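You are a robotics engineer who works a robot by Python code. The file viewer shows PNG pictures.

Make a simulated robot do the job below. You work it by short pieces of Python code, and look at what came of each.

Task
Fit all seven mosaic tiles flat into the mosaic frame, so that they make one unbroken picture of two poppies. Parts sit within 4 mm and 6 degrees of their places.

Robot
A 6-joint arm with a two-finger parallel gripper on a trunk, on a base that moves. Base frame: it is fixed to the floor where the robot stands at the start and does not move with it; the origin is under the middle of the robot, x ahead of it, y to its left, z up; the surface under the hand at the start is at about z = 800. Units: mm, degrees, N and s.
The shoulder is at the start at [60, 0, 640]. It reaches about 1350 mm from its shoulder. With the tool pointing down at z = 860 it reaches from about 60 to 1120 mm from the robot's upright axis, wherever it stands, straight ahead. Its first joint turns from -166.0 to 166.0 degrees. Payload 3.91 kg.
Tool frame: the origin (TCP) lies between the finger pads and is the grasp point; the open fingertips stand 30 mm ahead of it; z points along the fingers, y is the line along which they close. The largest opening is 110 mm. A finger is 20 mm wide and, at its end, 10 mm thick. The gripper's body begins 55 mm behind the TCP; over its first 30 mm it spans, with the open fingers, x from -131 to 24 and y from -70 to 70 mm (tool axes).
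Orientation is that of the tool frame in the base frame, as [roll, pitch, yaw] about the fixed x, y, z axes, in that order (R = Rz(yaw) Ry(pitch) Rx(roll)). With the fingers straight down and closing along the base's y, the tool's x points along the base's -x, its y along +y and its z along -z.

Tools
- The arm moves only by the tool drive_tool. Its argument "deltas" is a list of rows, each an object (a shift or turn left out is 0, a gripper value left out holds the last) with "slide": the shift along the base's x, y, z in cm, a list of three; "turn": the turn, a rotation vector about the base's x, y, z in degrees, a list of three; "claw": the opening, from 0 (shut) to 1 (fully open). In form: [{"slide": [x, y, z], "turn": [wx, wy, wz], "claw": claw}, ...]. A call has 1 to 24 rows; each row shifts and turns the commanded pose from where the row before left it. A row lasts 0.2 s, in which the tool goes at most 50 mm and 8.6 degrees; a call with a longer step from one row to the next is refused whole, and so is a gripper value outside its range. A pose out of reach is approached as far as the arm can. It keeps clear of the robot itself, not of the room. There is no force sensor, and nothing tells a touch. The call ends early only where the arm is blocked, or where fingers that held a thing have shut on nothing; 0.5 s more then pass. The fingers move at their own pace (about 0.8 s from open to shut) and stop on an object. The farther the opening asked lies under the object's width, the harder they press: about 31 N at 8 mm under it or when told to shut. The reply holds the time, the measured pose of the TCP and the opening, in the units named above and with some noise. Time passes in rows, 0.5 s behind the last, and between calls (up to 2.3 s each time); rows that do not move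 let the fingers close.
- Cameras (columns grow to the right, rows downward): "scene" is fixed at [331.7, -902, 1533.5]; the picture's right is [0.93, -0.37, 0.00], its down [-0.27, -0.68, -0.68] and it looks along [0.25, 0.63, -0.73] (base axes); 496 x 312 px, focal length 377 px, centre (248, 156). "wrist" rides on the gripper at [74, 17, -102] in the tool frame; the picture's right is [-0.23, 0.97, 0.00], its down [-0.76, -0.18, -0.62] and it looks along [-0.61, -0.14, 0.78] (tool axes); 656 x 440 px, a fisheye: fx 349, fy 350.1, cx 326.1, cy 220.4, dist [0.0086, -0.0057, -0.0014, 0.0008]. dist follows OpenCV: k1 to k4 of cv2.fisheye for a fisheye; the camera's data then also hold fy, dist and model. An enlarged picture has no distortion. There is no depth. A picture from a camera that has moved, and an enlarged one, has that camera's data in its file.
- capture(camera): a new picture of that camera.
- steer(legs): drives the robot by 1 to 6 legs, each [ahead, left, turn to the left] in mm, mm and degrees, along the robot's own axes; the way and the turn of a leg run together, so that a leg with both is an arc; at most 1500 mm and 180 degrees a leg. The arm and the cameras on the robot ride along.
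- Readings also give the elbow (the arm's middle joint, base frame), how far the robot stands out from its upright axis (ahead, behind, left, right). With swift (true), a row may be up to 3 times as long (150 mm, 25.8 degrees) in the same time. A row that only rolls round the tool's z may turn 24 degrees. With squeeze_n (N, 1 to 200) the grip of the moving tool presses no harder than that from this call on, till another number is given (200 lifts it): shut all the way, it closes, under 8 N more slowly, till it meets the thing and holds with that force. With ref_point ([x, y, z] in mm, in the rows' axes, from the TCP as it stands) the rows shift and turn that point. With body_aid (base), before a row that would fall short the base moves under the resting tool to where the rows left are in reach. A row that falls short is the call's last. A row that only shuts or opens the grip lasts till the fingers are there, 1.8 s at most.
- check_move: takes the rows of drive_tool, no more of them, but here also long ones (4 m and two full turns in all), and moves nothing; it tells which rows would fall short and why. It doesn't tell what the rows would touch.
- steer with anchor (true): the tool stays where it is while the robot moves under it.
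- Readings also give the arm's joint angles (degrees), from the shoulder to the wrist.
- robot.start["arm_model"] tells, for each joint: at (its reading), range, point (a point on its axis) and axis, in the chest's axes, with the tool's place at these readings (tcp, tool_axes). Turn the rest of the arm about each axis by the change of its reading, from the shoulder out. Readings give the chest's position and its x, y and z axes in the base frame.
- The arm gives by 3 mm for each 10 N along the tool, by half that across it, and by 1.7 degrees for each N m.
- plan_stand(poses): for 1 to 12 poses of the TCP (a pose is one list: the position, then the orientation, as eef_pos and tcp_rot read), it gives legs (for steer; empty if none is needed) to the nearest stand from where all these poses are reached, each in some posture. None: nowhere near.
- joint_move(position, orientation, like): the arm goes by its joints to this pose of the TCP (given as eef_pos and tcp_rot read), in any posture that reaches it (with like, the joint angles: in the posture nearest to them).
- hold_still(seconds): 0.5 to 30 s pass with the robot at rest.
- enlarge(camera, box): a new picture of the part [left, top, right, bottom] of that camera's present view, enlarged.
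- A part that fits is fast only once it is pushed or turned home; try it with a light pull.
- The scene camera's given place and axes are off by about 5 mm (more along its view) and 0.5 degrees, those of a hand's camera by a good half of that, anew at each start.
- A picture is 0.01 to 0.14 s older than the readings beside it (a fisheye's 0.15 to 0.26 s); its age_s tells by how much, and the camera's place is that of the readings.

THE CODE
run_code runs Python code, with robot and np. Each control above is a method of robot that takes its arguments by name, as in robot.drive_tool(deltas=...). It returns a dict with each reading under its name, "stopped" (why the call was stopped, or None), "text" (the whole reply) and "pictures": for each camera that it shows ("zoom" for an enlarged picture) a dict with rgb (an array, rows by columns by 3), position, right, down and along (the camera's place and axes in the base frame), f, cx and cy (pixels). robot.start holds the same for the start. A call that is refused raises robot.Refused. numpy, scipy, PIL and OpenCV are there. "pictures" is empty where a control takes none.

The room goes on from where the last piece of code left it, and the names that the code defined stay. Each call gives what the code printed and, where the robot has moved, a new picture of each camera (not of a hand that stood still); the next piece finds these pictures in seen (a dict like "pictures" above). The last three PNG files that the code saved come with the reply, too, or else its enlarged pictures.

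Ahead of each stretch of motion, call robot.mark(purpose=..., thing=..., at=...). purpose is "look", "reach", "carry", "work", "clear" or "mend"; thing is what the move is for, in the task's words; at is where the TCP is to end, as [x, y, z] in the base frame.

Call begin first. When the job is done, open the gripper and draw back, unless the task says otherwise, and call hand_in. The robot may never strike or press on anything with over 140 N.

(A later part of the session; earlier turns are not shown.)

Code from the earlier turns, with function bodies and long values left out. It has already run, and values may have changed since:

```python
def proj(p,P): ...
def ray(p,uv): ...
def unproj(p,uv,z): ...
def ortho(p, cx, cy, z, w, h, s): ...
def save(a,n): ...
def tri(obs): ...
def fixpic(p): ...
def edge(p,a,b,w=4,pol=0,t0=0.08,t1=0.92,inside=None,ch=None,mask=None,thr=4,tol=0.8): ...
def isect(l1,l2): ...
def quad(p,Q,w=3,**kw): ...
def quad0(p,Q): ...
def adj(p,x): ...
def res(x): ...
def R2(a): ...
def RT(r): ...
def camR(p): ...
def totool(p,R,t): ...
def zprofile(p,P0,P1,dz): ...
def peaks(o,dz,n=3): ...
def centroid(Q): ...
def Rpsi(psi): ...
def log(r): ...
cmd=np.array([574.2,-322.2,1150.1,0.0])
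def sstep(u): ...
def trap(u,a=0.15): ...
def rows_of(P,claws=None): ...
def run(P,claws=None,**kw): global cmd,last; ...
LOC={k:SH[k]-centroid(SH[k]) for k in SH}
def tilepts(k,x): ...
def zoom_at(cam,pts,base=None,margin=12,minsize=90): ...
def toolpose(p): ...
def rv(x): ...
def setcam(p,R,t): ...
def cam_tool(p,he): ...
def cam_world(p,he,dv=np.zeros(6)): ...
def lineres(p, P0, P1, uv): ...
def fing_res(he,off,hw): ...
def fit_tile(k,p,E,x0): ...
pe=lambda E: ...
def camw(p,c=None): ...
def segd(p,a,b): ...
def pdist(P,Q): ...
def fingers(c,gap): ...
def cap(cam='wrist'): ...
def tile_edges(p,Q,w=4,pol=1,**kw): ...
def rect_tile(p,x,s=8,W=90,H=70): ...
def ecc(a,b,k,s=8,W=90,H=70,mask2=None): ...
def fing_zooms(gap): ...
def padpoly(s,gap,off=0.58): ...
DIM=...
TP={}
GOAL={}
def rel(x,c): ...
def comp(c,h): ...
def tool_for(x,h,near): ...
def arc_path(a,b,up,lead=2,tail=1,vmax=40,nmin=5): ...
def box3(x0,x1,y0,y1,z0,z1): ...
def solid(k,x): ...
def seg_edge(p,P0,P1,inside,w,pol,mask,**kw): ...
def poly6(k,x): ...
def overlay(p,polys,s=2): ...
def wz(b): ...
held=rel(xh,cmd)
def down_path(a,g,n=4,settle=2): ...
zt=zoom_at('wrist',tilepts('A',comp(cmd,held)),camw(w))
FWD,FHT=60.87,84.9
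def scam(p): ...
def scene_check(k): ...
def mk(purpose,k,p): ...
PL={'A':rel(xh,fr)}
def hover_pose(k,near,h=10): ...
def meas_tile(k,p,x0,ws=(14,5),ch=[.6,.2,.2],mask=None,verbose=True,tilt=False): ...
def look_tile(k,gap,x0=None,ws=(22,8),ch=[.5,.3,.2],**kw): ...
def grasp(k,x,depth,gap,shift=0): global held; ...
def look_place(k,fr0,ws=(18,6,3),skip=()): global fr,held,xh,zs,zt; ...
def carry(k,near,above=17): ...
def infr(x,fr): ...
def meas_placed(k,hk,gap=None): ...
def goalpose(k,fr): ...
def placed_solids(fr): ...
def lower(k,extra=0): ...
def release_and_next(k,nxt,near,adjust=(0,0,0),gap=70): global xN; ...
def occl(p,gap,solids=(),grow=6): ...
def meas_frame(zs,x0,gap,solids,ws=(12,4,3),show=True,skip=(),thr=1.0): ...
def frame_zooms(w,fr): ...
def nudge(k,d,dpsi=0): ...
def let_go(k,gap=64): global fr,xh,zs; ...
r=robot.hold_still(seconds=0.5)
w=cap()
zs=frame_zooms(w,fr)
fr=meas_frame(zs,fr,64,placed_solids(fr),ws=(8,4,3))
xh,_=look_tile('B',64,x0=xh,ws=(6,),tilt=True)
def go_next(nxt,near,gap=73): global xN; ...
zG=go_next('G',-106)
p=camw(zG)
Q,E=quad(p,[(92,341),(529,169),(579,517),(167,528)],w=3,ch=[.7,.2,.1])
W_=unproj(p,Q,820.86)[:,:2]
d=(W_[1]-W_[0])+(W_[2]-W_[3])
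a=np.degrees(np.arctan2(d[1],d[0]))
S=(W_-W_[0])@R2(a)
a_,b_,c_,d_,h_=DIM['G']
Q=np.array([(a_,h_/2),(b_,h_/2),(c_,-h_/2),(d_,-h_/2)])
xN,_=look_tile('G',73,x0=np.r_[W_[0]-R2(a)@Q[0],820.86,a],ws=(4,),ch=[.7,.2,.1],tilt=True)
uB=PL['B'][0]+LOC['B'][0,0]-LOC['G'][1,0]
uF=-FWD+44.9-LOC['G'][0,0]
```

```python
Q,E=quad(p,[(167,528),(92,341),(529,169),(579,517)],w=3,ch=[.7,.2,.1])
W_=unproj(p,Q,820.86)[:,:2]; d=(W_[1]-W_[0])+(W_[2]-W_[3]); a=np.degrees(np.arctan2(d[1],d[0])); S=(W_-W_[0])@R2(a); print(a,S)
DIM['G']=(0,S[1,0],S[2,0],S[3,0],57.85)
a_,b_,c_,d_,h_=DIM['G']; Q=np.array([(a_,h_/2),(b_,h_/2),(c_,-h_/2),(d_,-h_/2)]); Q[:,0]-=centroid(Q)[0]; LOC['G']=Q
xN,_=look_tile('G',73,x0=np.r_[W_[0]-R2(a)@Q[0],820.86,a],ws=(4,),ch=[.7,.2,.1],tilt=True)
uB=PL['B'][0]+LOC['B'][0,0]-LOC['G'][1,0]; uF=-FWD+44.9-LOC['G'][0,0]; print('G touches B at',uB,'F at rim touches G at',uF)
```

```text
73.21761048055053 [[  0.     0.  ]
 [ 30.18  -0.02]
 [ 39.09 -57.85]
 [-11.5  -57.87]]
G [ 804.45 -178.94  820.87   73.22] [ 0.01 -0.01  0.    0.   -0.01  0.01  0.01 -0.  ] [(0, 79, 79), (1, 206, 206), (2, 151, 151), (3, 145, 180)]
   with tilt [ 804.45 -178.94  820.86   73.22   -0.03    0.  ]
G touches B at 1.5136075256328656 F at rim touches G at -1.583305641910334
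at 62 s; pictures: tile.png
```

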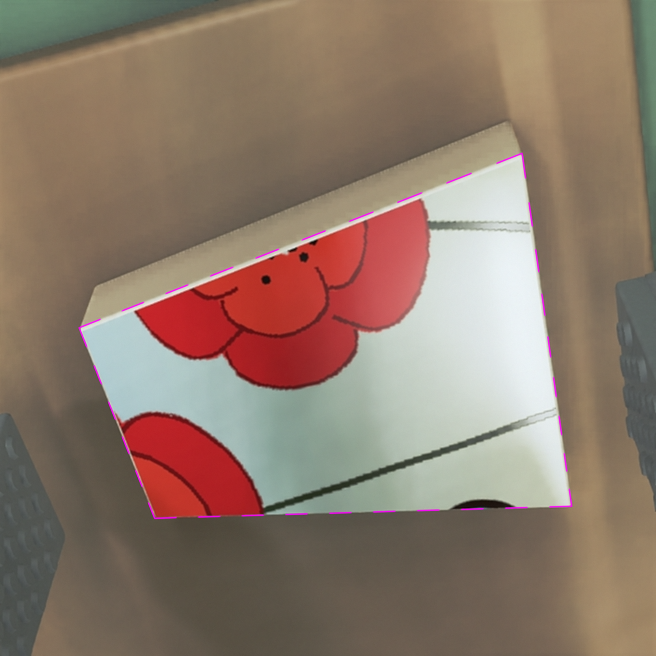

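```python
_lt=look_tile
def look_tile(k,gap,x0=None,ws=(22,8),ch=None,**kw):
    return _lt(k,gap,x0=x0,ws=ws,ch=ch or ([.7,.2,.1] if k in 'GF' else [.5,.3,.2]),**kw)
r=grasp('G',xN,3.3,73.2)
```

```text
stopped None t 64.4 [801.9, -177.7, 846.7] [-179.8, 0.0, 73.1] 57.2 [13.5, 18.0, 0.0, 91.0, 0.0, 71.0, 93.4] cmd [ 804.45 -178.94  847.57 -106.78]
G [ 804.   -179.37  821.98   73.13] [-0.05  0.05  0.12 -0.12 -0.03  0.03] [(1, 209, 209), (2, 97, 150), (3, 143, 182)]
held [  0.55  -0.3  -25.59 179.91]
at 64 s; pictures: scene, wrist, tile.png
```

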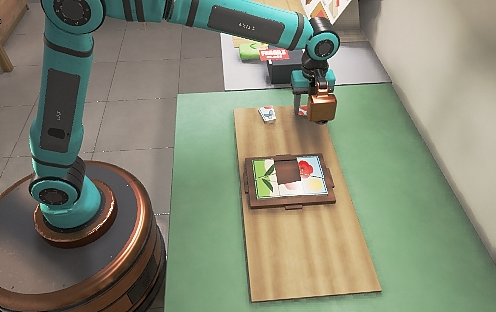

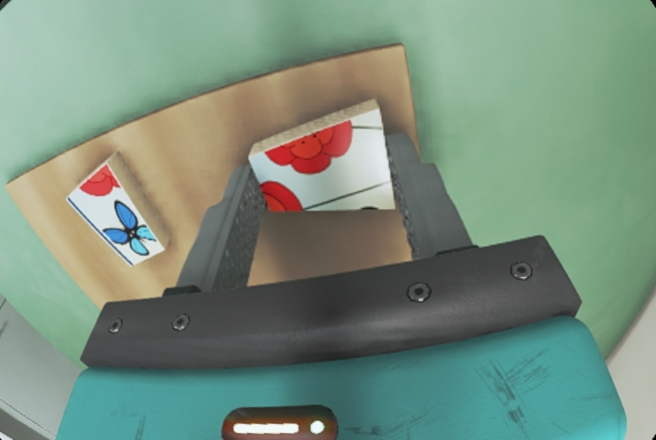

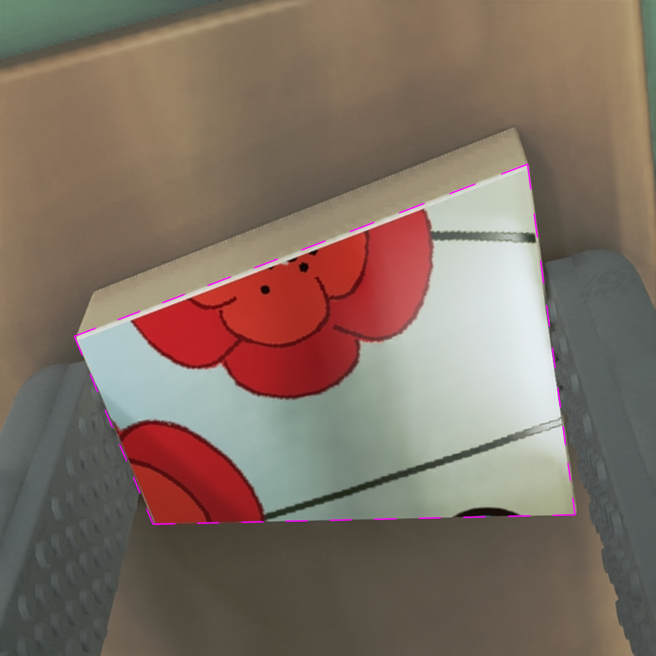

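```python
def look_place(k,fr0,ws=(14,6,3),skip=()):
    global held,xh,fr,zs,zt
    w=cap(); xh,zt=look_tile(k,DIM[k][4]+9,x0=comp(cmd,held),ws=(6,),tilt=True); print('held',rel(xh,cmd),'was',held); held=rel(xh,cmd)
    zs=frame_zooms(w,fr0)
    fr=meas_frame(zs,fr0,DIM[k][4],[solid(k,xh)]+placed_solids(fr0),ws=ws,skip=skip)
    print('tile in frame',infr(xh,fr),'goal',GOAL[k])
FR=np.array([643.0,-386.4,821.3,-106.4]); GOAL['G']=np.array([0.4,-0.9])
carry('G',73,above=16)
for k in 'DCB': meas_placed(k,'G')
```

```text
stopped None t 69.8 [639.5, -386.3, 870.6] [179.7, 0.2, -106.6] 57.2 [33.8, 11.1, 0.0, 97.8, 0.2, 71.1, -107.3] cmd [ 641.58 -386.97  870.89   73.69]
G [ 641.93 -385.98  844.73  253.35] [-0.16 -0.02  0.04  0.19  0.03 -0.15  0.17  0.07] [(0, 36, 78), (1, 208, 208), (2, 80, 148), (3, 148, 181)]
   with tilt [ 641.98 -385.89  844.5   253.43    0.77   -0.15]
held [  1.05  -0.06 -26.16 179.66] was [  0.55  -0.3  -25.59 179.91]
frame [ 643.56 -385.89  821.12 -106.17   -0.02    0.04] rms 0.039
  0fi3:21/21(-0.06,-0.08) 0fo0:19/19(0.05,0.03) 0fo0:53/57(0.07,-0.04) 0fo3:70/70(0.01,-0.01) 1fo0:102/106(0.02,-0.05) 1fo1:140/140(-0.08,0.00) 2fo1:170/170(0.01,-0.05) 2fo2:109/128(-0.01,0.02) 3fo2:89/89(-0.00,0.08) 3fo3:35/35(-0.00,0.00)
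tile in frame [ 0.54 -1.53 23.61 -0.48] goal [ 0.4 -0.9]
D [ 687.89 -433.58  829.17 -106.28] [-0.04 -0.09  0.06  0.02 -0.04 -0.04  0.03  0.07] [(0, 77, 77), (1, 90, 90), (2, 14, 14), (3, 53, 53)]
  placed D [33.45 55.86  8.06 -0.11] was [32.93 55.6   8.38 -0.1 ]
C [ 580.43 -398.53  829.49 -106.11] [-0.01  0.02  0.01 -0.02 -0.    0.02  0.01 -0.03] [(0, 67, 67), (1, 109, 109), (2, 99, 99), (3, 42, 50)]
  placed C [ 29.72 -57.11   8.32   0.07] was [ 29.41 -57.2    7.96  -0.04]
B [ 631.78 -424.44  828.41 -106.35] [ 0. -0. -0.  0.] [(2, 56, 56), (3, 8, 8)]
  placed B [40.3  -0.57  7.27 -0.18] was [40.37 -0.51  7.92 -0.3 ]
at 70 s; pictures: scene, wrist, tile.png, frame.png
```

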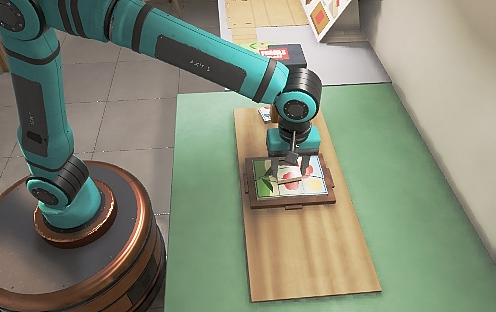

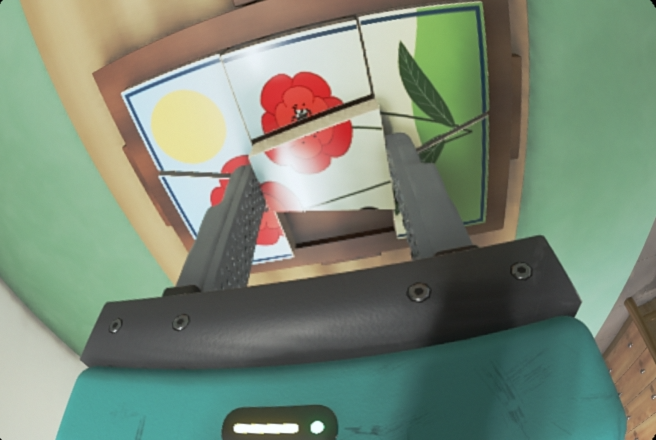

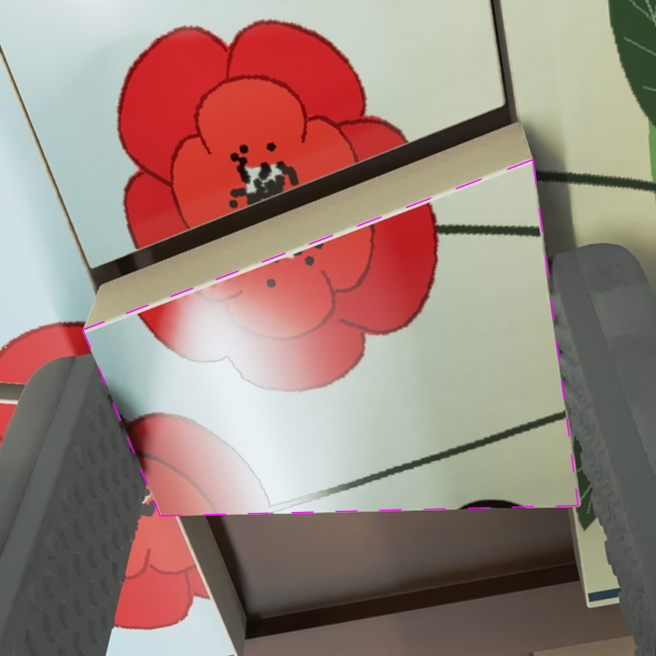

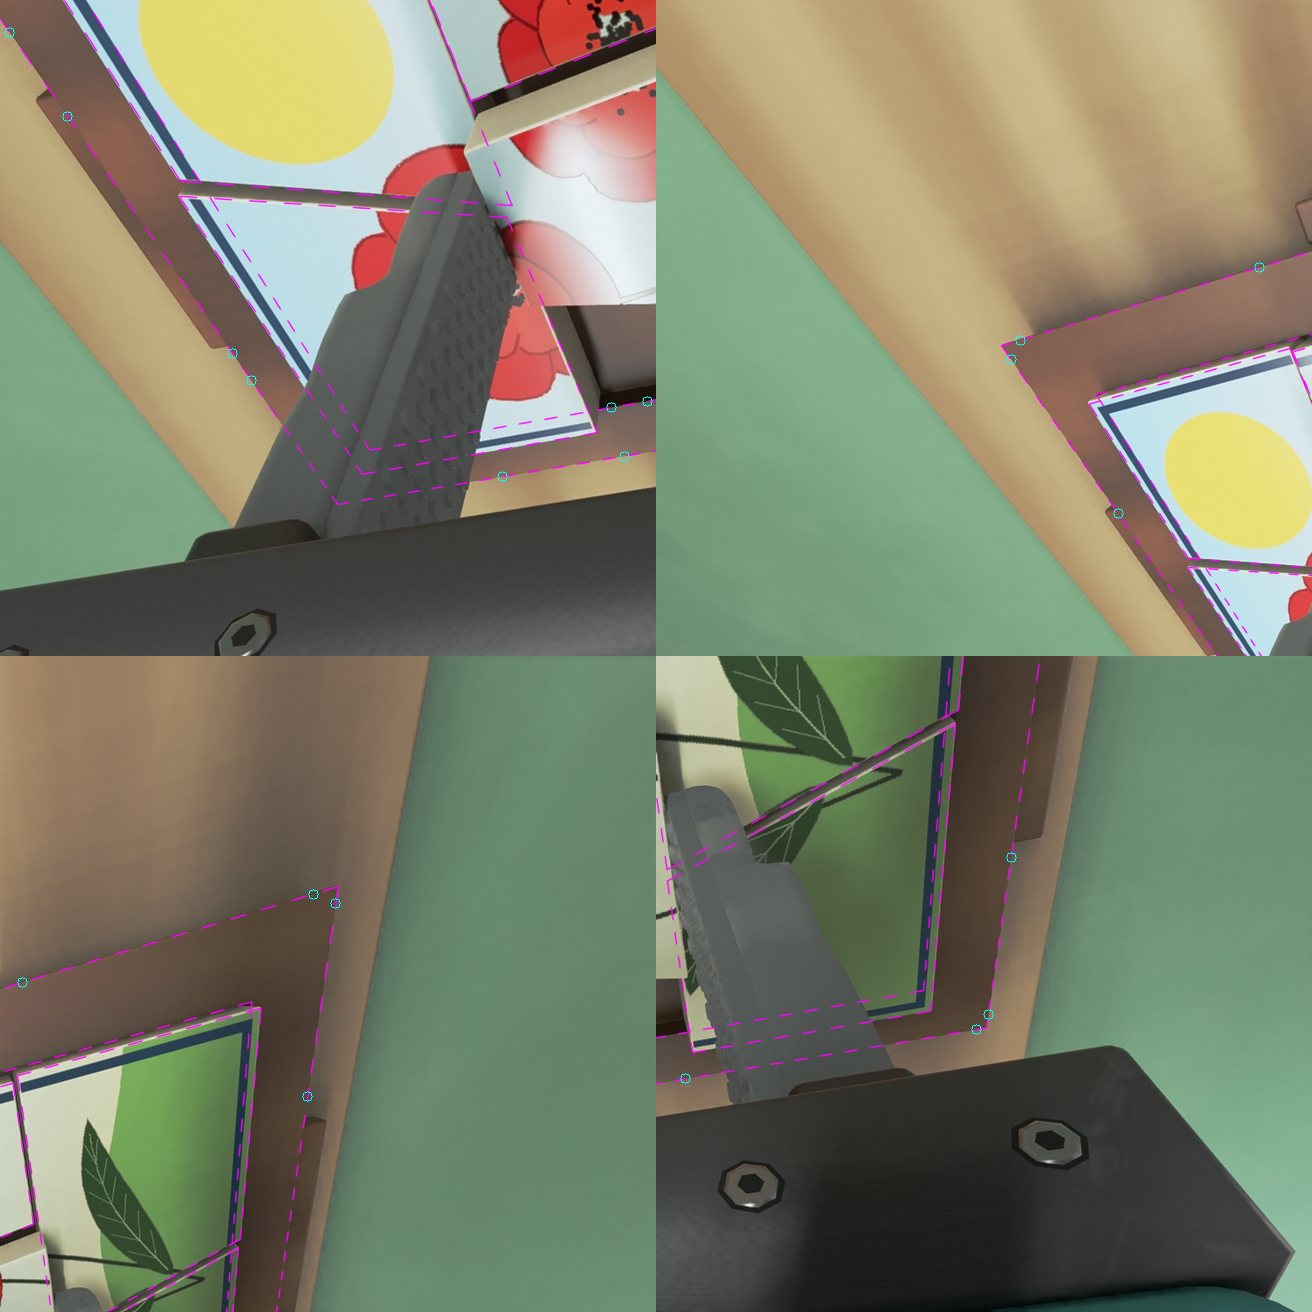

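```python
g=cmd+np.r_[R2(fr[3])@np.array([-0.1,0.35]),-5.5,0.2]; mk('carry','G',g)
u=np.array([0.15,0.45,0.8,1,1,1]); l=np.array([0.8,1,1,1,1,1])
r=run(cmd+(g-cmd)*np.c_[l,l,u,l]); look_place('G',fr,ws=(8,4,3))
for k in 'DCE': meas_placed(k,'G')
```

```text
stopped None t 71.5 [639.1, -385.4, 865.6] [179.7, 0.2, -106.1] 57.2 [33.7, 11.3, 0.0, 98.2, 0.2, 70.6, -107.7] cmd [ 641.94 -386.97  865.39   73.89]
G [ 642.3  -386.06  839.22  253.62] [-0.46  0.02  0.03  0.15  0.05 -0.19  0.17  0.05] [(0, 37, 79), (1, 211, 211), (2, 71, 150), (3, 149, 183)]
   with tilt [ 642.32 -385.96  839.07  254.03    0.71    0.61]
held [  0.97  -0.09 -26.16 179.73] was [  1.05  -0.06 -26.16 179.66]
frame [ 643.6  -386.16  819.95 -106.44   -0.16    0.01] rms 0.052
  0fi3:17/17(-0.14,-0.13) 0fo0:22/22(0.06,0.04) 0fo0:46/51(0.08,-0.03) 1fo0:104/107(0.03,-0.05) 1fo1:141/141(-0.08,-0.00) 2fo1:171/171(-0.00,-0.06) 2fo2:113/129(-0.02,0.02) 2fo2:17/17(-0.00,0.04) 3fo2:90/90(-0.00,0.07) 3fo3:35/35(-0.00,-0.01)
tile in frame [ 0.28 -1.28 19.27  0.06] goal [ 0.4 -0.9]
D [ 687.69 -434.02  828.16 -106.53] [-0.03 -0.04  0.05  0.   -0.02 -0.03  0.01  0.06] [(0, 77, 77), (1, 90, 90), (2, 8, 8), (3, 51, 51)]
  placed D [33.44 55.83  8.08 -0.09] was [32.93 55.6   8.38 -0.1 ]
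C [ 580.4  -398.46  828.22 -106.39] [-0.    0.03 -0.01 -0.02  0.03  0.01 -0.   -0.03] [(0, 65, 65), (1, 110, 110), (2, 100, 100), (3, 41, 51)]
  placed C [ 29.69 -57.14   8.22   0.04] was [ 29.41 -57.2    7.96  -0.04]
E [ 597.66 -340.36  828.19 -106.27] [ 0.   -0.    0.01 -0.01 -0.    0.  ] [(0, 36, 36), (1, 77, 77), (2, 128, 128)]
  placed E [-30.92 -57.02   8.37   0.17] was [-31.45 -56.95   8.3    0.1 ]
at 72 s; pictures: scene, wrist, tile.png, frame.png
```

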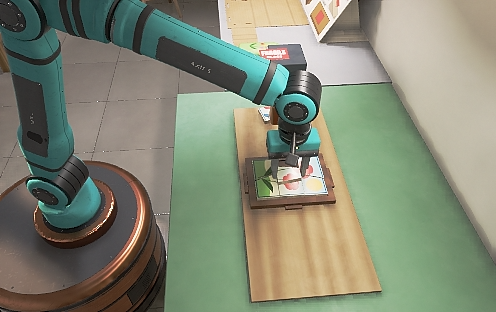

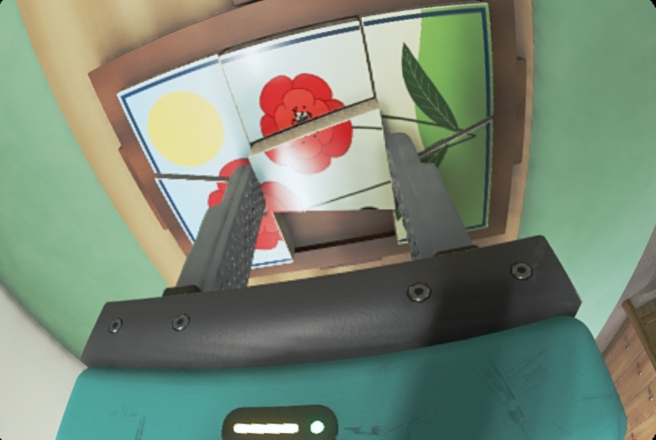

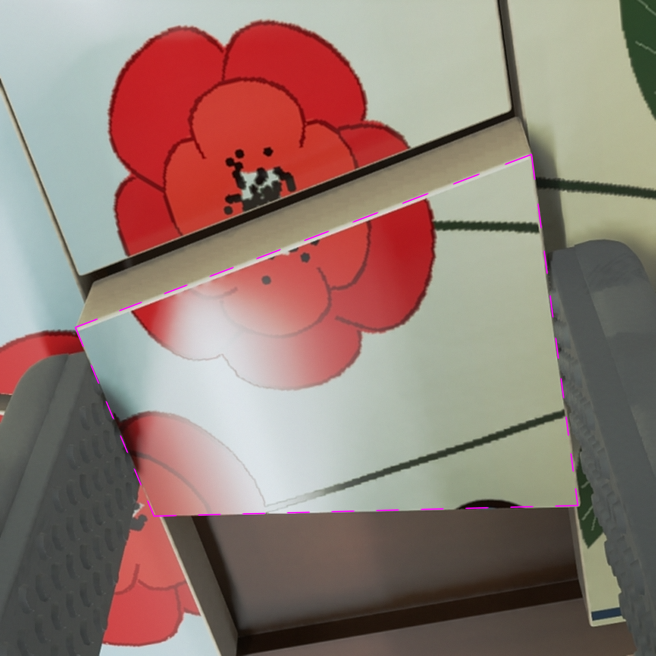

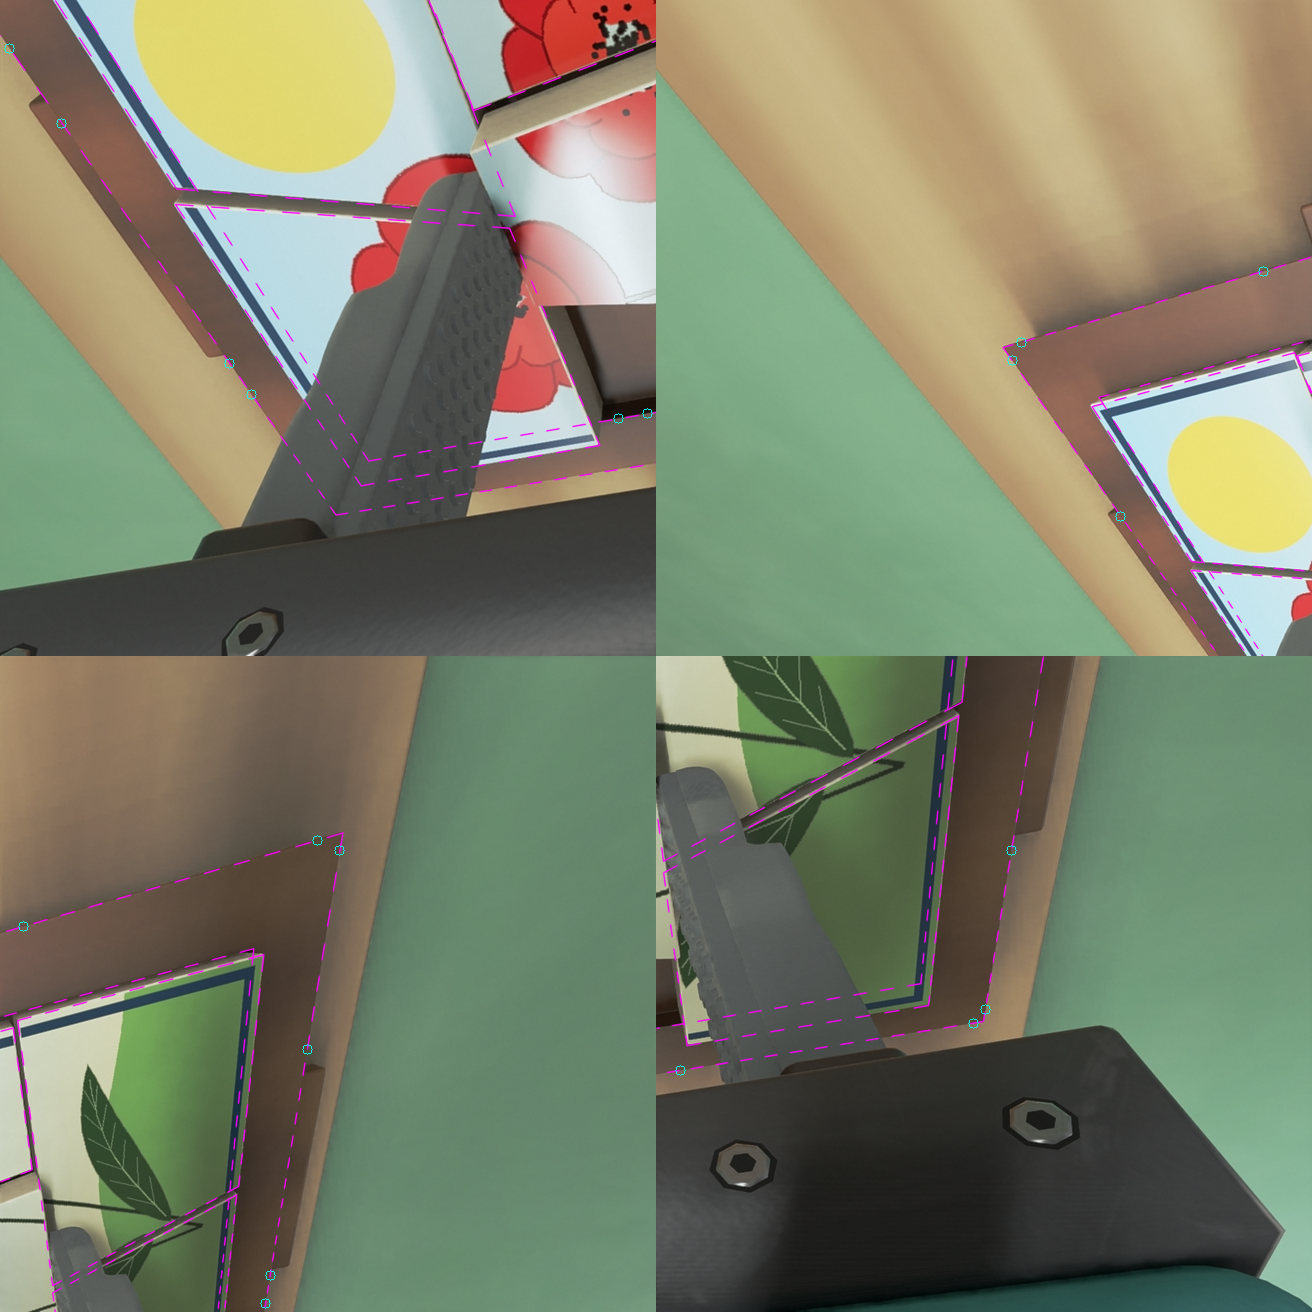

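```python
g=cmd+np.r_[R2(fr[3])@np.array([1.0,0.8]),-5.4,0]; mk('carry','G',g)
u=np.array([0.3,0.75,1,1,1])
r=run(cmd+(g-cmd)*u[:,None]); look_place('G',fr,ws=(8,4,3))
for k in 'DCE': meas_placed(k,'G')
```

```text
stopped None t 72.6 [639.3, -387.3, 860.3] [179.8, 0.2, -106.1] 57.2 [33.8, 11.5, 0.0, 98.4, 0.2, 70.1, -107.8] cmd [ 642.43 -388.16  859.99   73.89]
G [ 642.62 -387.37  834.01  253.8 ] [-0.08 -0.02  0.09  0.04 -0.36  0.1   0.23  0.  ] [(0, 46, 79), (1, 211, 211), (2, 84, 150), (3, 150, 184)]
   with tilt [ 642.87 -387.33  833.91  254.4     0.81    1.17]
held [  0.81   0.03 -25.98 179.91] was [  0.97  -0.09 -26.16 179.73]
frame [ 643.35 -386.37  820.6  -106.45   -0.18    0.13] rms 0.05
  0fi3:17/17(-0.10,-0.11) 0fo0:19/19(0.05,0.03) 0fo0:36/42(0.07,-0.03) 1fo0:106/108(0.03,-0.05) 1fo1:144/144(-0.08,-0.00) 2fo1:172/172(0.00,-0.04) 2fo2:112/130(-0.01,0.02) 3fo2:85/85(0.01,0.07)
tile in frame [ 1.16 -0.42 13.41  0.26] goal [ 0.4 -0.9]
D [ 687.23 -434.24  828.92 -106.69] [-0.01  0.01  0.02 -0.02 -0.03  0.03] [(0, 78, 78), (1, 92, 92), (3, 48, 48)]
  placed D [33.48 55.64  8.27 -0.23] was [32.93 55.6   8.38 -0.1 ]
C [ 579.93 -398.58  828.72 -106.37] [-0.05  0.07  0.01 -0.03  0.04 -0.01  0.03 -0.05] [(0, 79, 79), (1, 111, 111), (2, 99, 99), (3, 42, 52)]
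  placed C [ 29.66 -57.36   7.94   0.09] was [ 29.41 -57.2    7.96  -0.04]
E [ 597.06 -340.41  828.78 -106.33] [-0.  0.  0. -0.  0. -0.] [(0, 42, 42), (1, 82, 82), (2, 128, 128)]
  placed E [-30.97 -57.41   8.21   0.12] was [-31.45 -56.95   8.3    0.1 ]
at 73 s; pictures: scene, wrist, tile.png, frame.png
```

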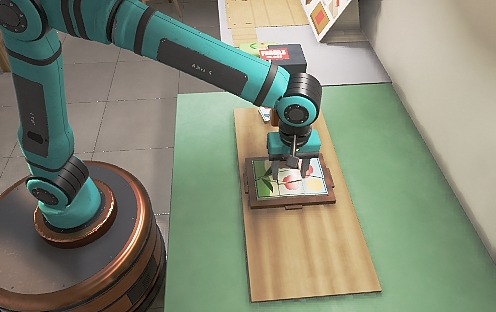

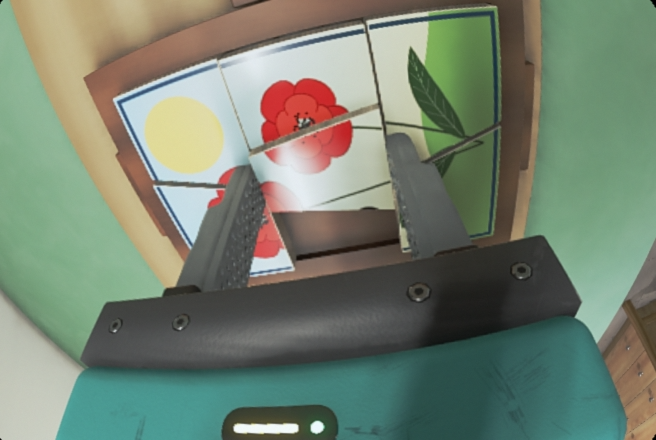

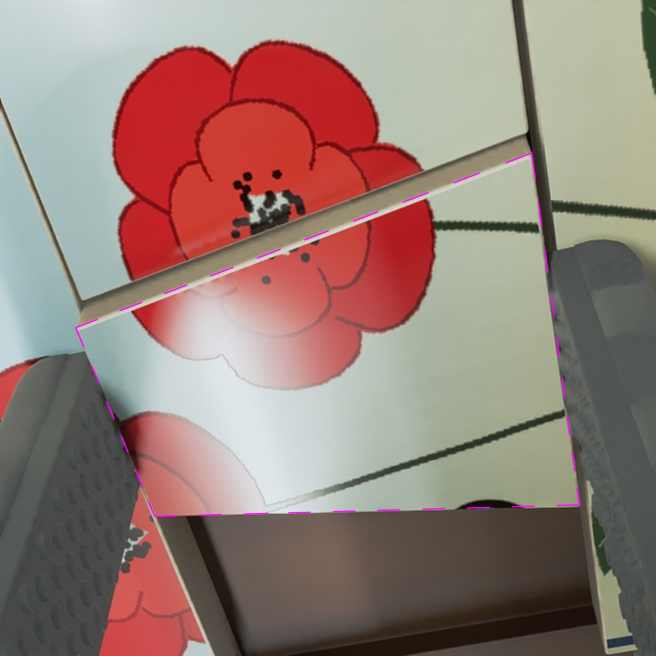

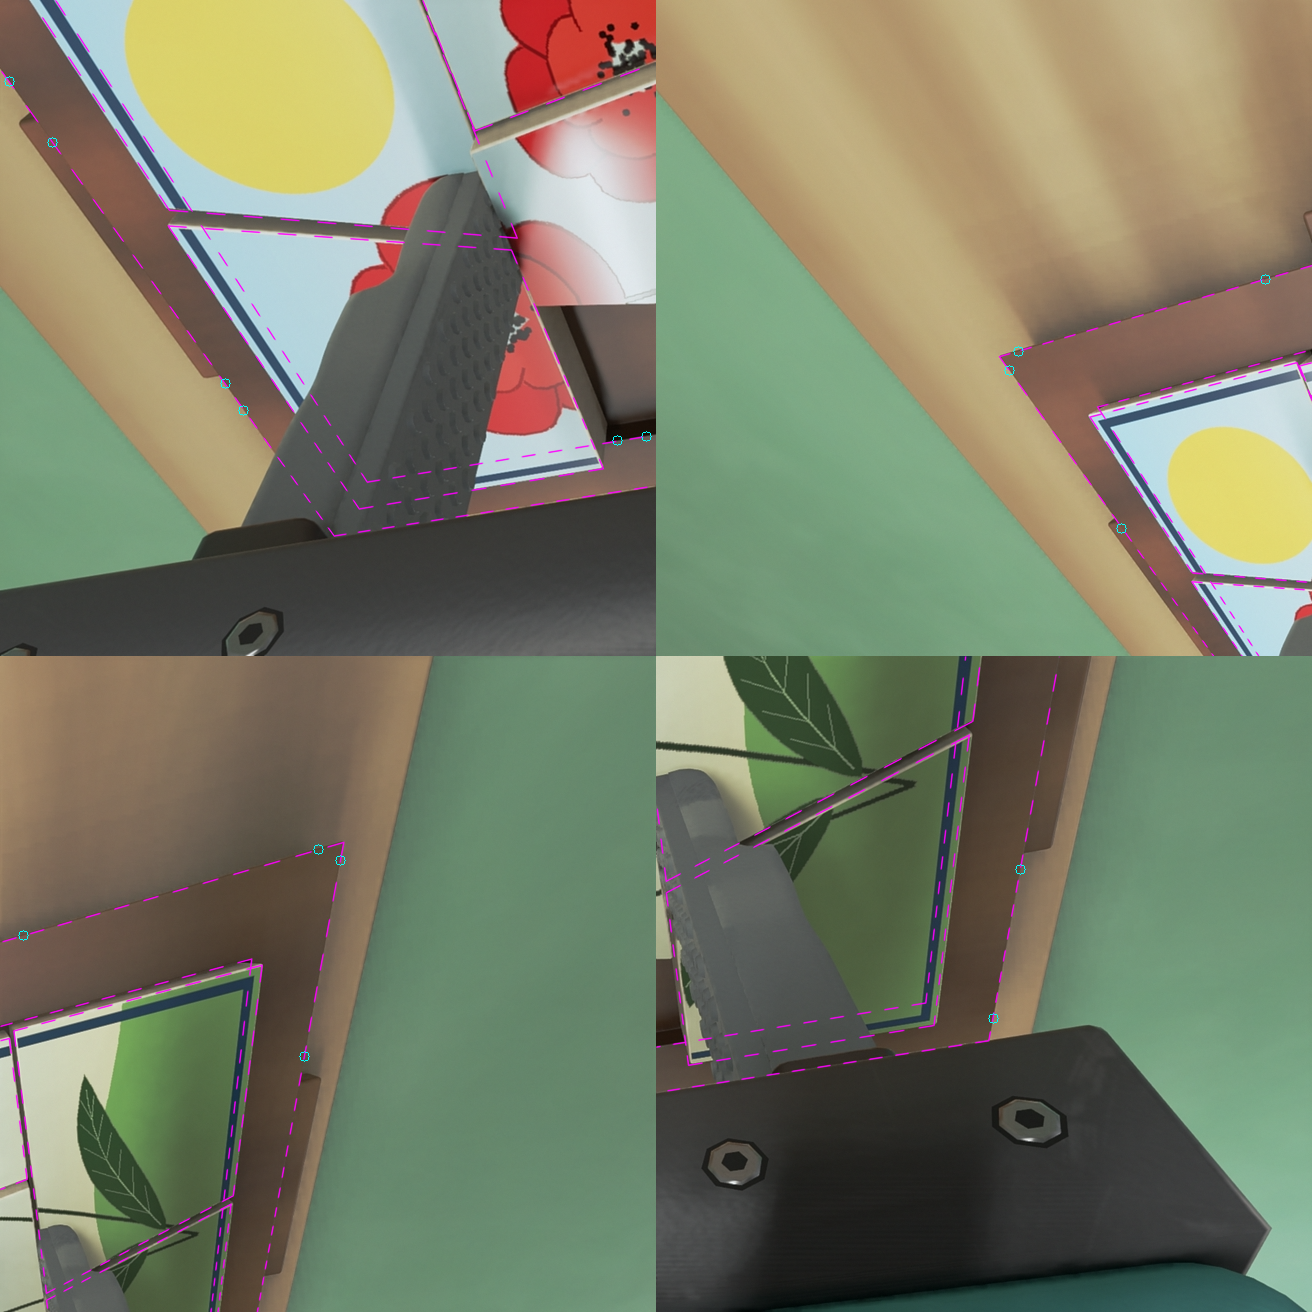

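```python
let_go('G',gap=63)
for k in 'DCEA': meas_placed(k,None,63)
```

```text
stopped None t 73.8 [639.4, -387.4, 860.3] [179.8, 0.3, -106.1] 63.0 [33.8, 11.6, 0.0, 98.4, 0.3, 70.2, -107.9] cmd [ 642.43 -388.16  859.99   73.89]
frame [ 643.21 -386.26  820.61 -106.46   -0.19    0.11] rms 0.041
  0fi3:16/16(-0.06,-0.04) 0fo0:41/46(0.08,-0.01) 1fo0:104/108(0.05,-0.04) 1fo1:143/143(-0.04,0.02) 2fo1:170/170(-0.00,-0.06) 2fo2:110/130(-0.02,0.02) 3fo2:85/85(0.00,0.06)
G [ 642.17 -387.07  828.72 -106.39] [-0.02 -0.01  0.04 -0.   -0.17  0.12  0.09 -0.03] [(0, 78, 79), (1, 208, 208), (2, 102, 150), (3, 148, 182)]
   with tilt [ 642.26 -387.1   828.76 -106.06    0.29    0.71]
before [ 1.16 -0.42 13.41  0.26] after [ 1.07 -0.77  8.1   0.06]
D [ 686.77 -433.93  828.98 -106.43] [-0.01  0.01  0.02 -0.02 -0.03  0.03] [(0, 78, 78), (1, 92, 92), (3, 47, 47)]
  placed D [33.37 55.28  8.3   0.03] was [32.93 55.6   8.38 -0.1 ]
C [ 579.91 -398.51  828.85 -106.44] [ 0.01  0.03 -0.02 -0.01  0.03  0.02 -0.01 -0.04] [(0, 86, 86), (1, 110, 110), (2, 99, 99), (3, 42, 47)]
  placed C [ 29.68 -57.24   8.08   0.01] was [ 29.41 -57.2    7.96  -0.04]
E [ 596.98 -340.34  828.85 -106.36] [ 0.01 -0.02 -0.    0.   -0.01  0.    0.    0.  ] [(0, 73, 73), (1, 73, 73), (2, 126, 126), (3, 7, 7)]
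  placed E [-30.95 -57.34   8.3    0.1 ] was [-31.45 -56.95   8.3    0.1 ]
A [ 705.77 -376.25  829.02 -106.08] [-0.01 -0.    0.03 -0.01 -0.04  0.02  0.01  0.01] [(0, 70, 70), (1, 68, 68), (2, 98, 98), (3, 57, 57)]
  placed A [-27.32  57.16   8.56   0.38] was [-27.93  57.3    8.38   0.28]
at 74 s; pictures: scene, wrist, frame.png, tile.png
```

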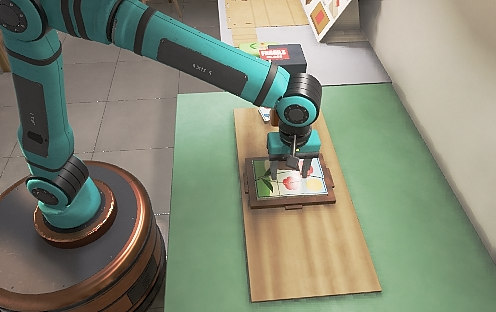

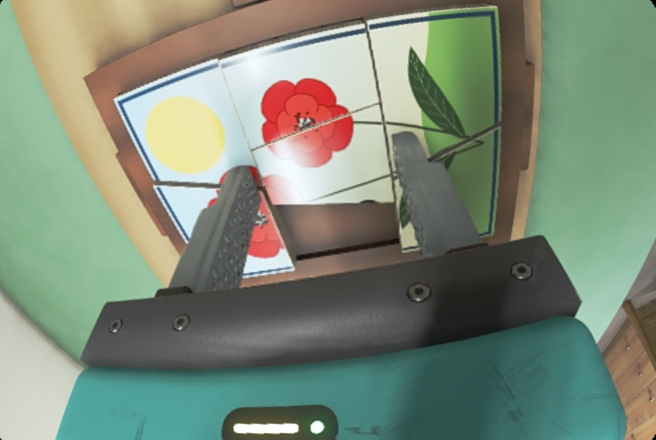

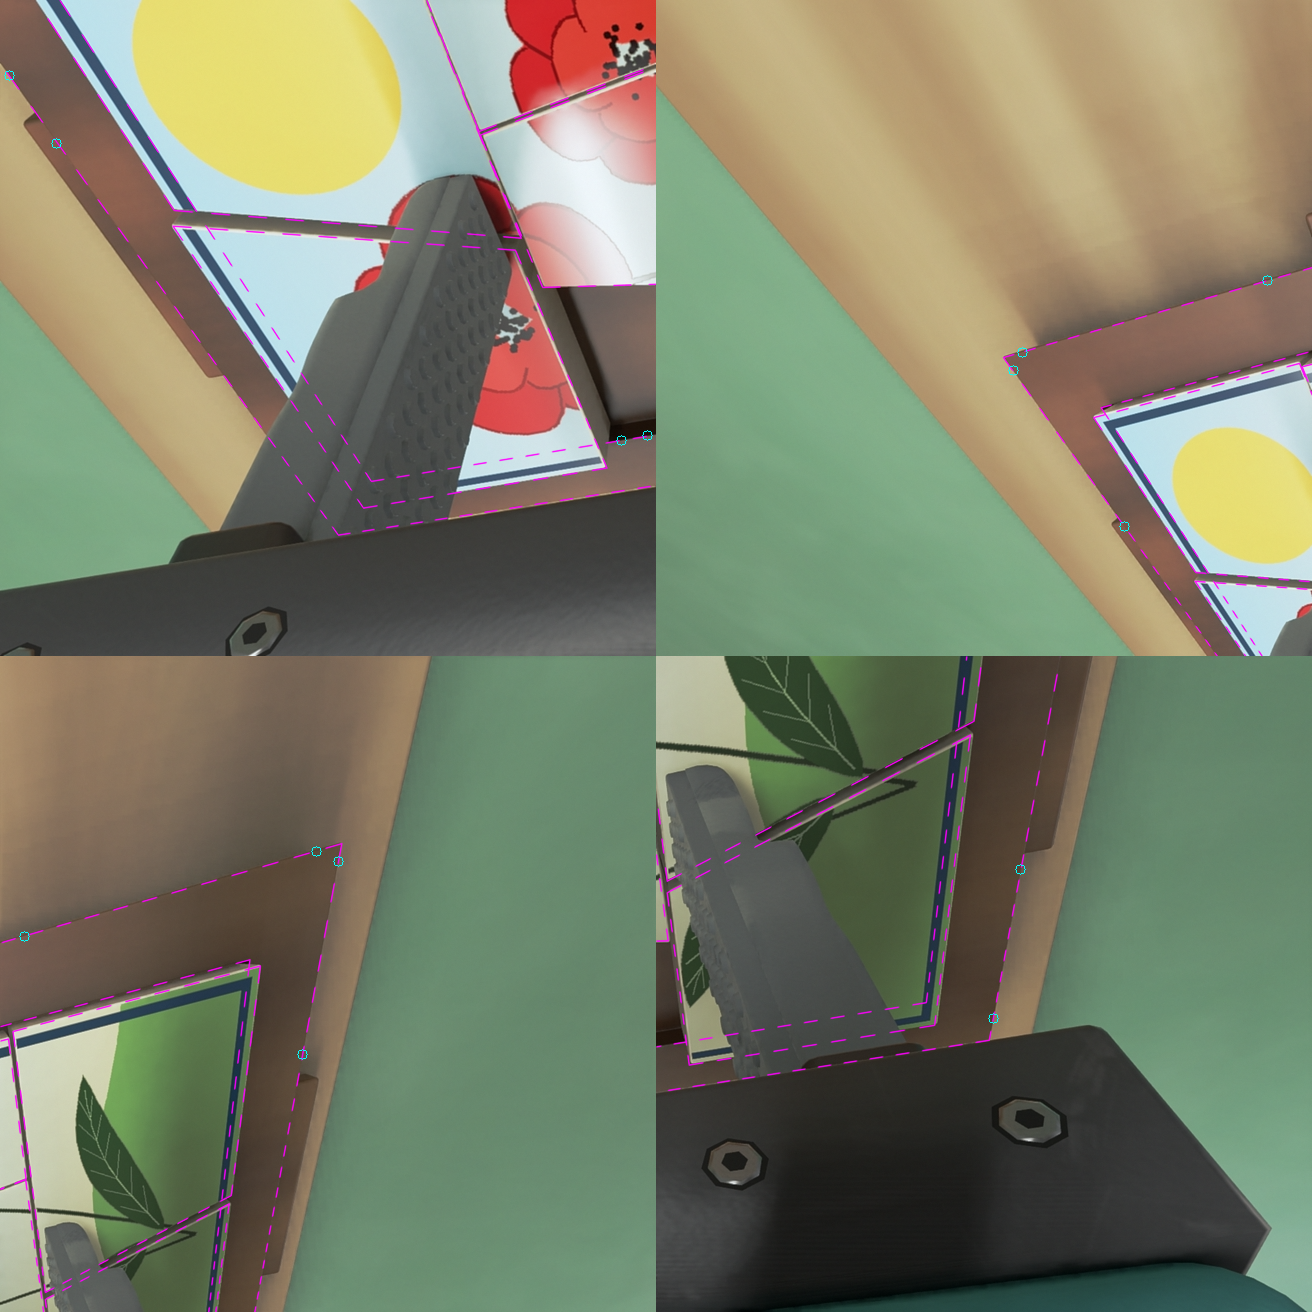

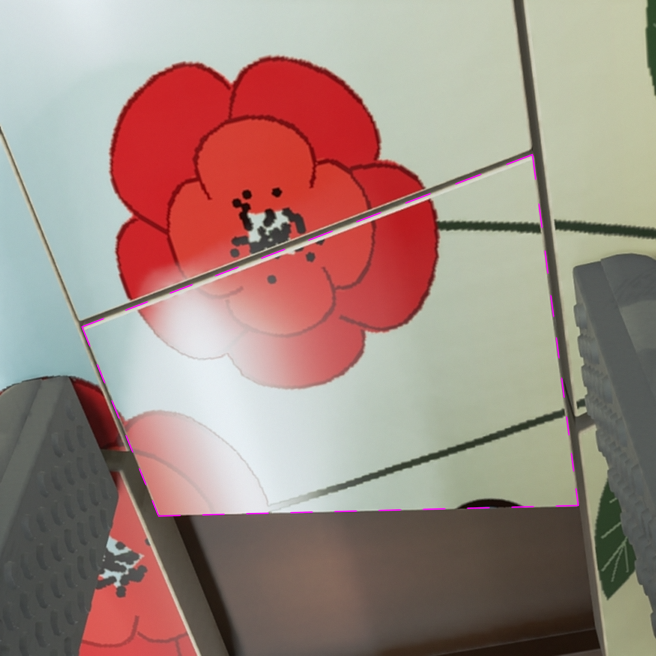

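```python
PL['G']=np.array([0.8,-0.7,8.2,0.05]); PL['D']=np.array([33.0,55.3,8.3,0.0])
zF=go_next('F',0)
```

```text
F scene [(0, 11, 39, array([ 0.3 , -0.65])), (2, 14, 29, array([0.23, 0.19])), (3, 38, 38, array([0.18, 0.17]))]
scene ok False
stopped None t 77.1 [687.8, -141.4, 861.6] [179.7, -0.1, 177.4] 73.4 [12.8, 6.6, 0.0, 104.6, 0.3, 68.7, -10.3] cmd [ 691.98 -144.18  861.     -2.64]
F [ 693.35 -146.99  820.71   -2.66] [-0.   -0.03  0.03  0.04 -0.05 -0.    0.03  0.04] [(0, 125, 126), (1, 149, 177), (2, 88, 88), (3, 198, 198)]
   with tilt [ 693.39 -147.    820.62   -2.64   -0.03   -0.24]
expected [ 691.98 -144.18  821.     -2.64]
at 77 s; pictures: scene, wrist, tile.png
```

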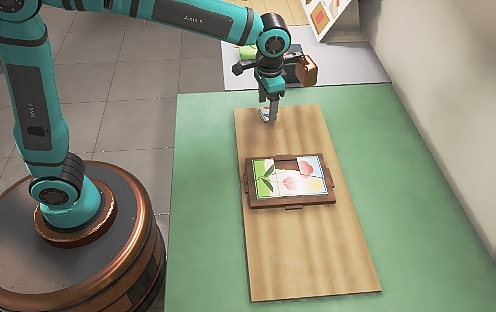

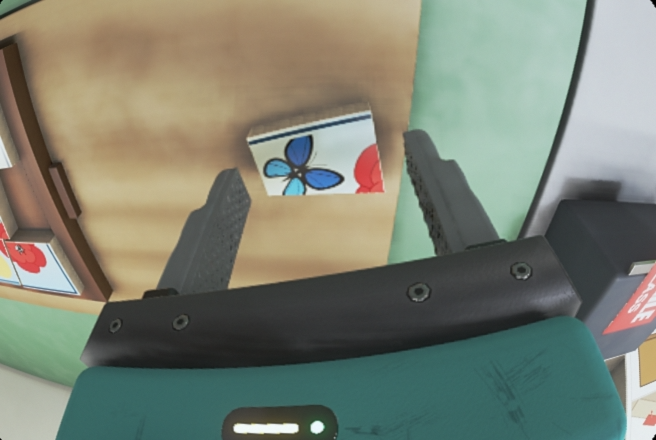

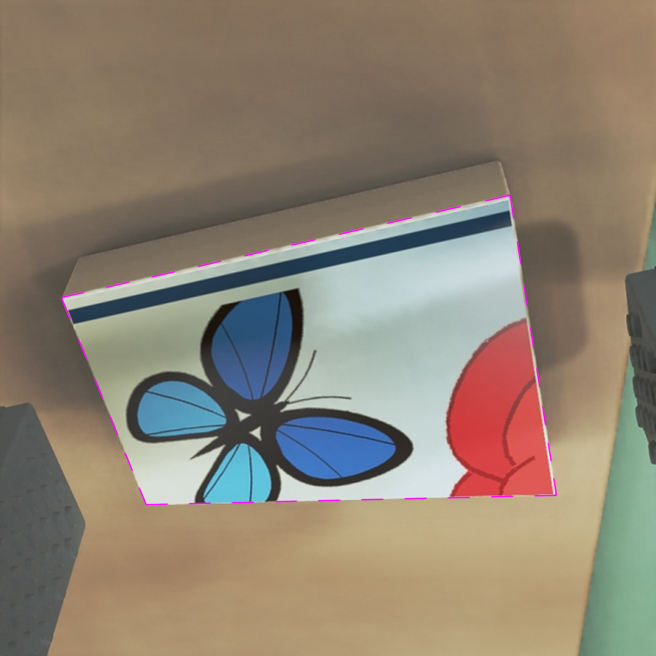

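```python
r=grasp('F',xN,3.3,73.4)
assert 55<r['finger_gap']<59 and -27.3<held[2]<-24.5
GOAL['F']=np.array([-40.1,-0.45])
carry('F',-106,above=16)
for k in 'AE': meas_placed(k,'F')
```

```text
stopped None t 78.9 [691.4, -145.4, 846.7] [179.7, -0.1, 177.4] 57.6 [13.1, 7.3, 0.0, 105.3, 0.4, 67.3, -10.6] cmd [ 693.35 -146.99  847.41   -2.66]
F [ 692.82 -146.79  822.     -2.71] [-0.17  0.12  0.1  -0.04 -0.05  0.02  0.01  0.02] [(0, 87, 119), (1, 129, 183), (2, 11, 11), (3, 207, 207)]
held [ -0.54   0.17 -25.41  -0.05]
stopped None t 82.6 [650.4, -345.7, 871.7] [-179.8, -0.1, 73.8] 57.0 [30.4, 10.1, 0.0, 99.0, 0.1, 70.9, 75.7] cmd [ 653.57 -348.27  870.71 -106.35]
F [ 653.66 -347.53  845.46 -106.08] [ 0.08 -0.08 -0.09  0.08  0.02 -0.01 -0.   -0.01] [(0, 66, 128), (1, 125, 182), (2, 87, 89), (3, 206, 206)]
   with tilt [ 653.69 -347.61  845.34 -106.3     0.16    0.59]
held [ -0.74  -0.12 -25.24   0.27] was [ -0.54   0.17 -25.41  -0.05]
frame [ 642.86 -387.93  819.01 -106.68    0.12   -0.  ] rms 0.03
  0fo0:102/114(-0.03,0.04) 0fo3:161/161(-0.04,-0.01) 1fo0:36/51(0.01,0.03) 1fo0:28/28(-0.02,-0.02) 2fi3:71/71(0.06,0.08) 2fo2:74/98(0.01,0.01) 2fo3:52/52(-0.02,-0.00) 3fo2:86/104(-0.01,0.00) 3fo3:158/158(-0.03,-0.01)
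tile in frame [-41.8   -1.25  26.38   0.6 ] goal [-40.1   -0.45]
A [ 705.97 -377.33  827.31 -106.35] [ 0.01 -0.01 -0.02  0.02] [(0, 122, 122), (3, 115, 115)]
  placed A [-28.27  57.41   8.28   0.33] was [-27.93  57.3    8.38   0.28]
E [ 600.61 -338.98  831.25 -106.52] [ 0.   -0.   -0.02  0.02  0.02 -0.02] [(1, 17, 17), (2, 102, 102), (3, 39, 138)]
  placed E [-34.77 -54.52  12.14   0.15] was [-31.45 -56.95   8.3    0.1 ]
at 83 s; pictures: scene, wrist, tile.png, frame.png
```

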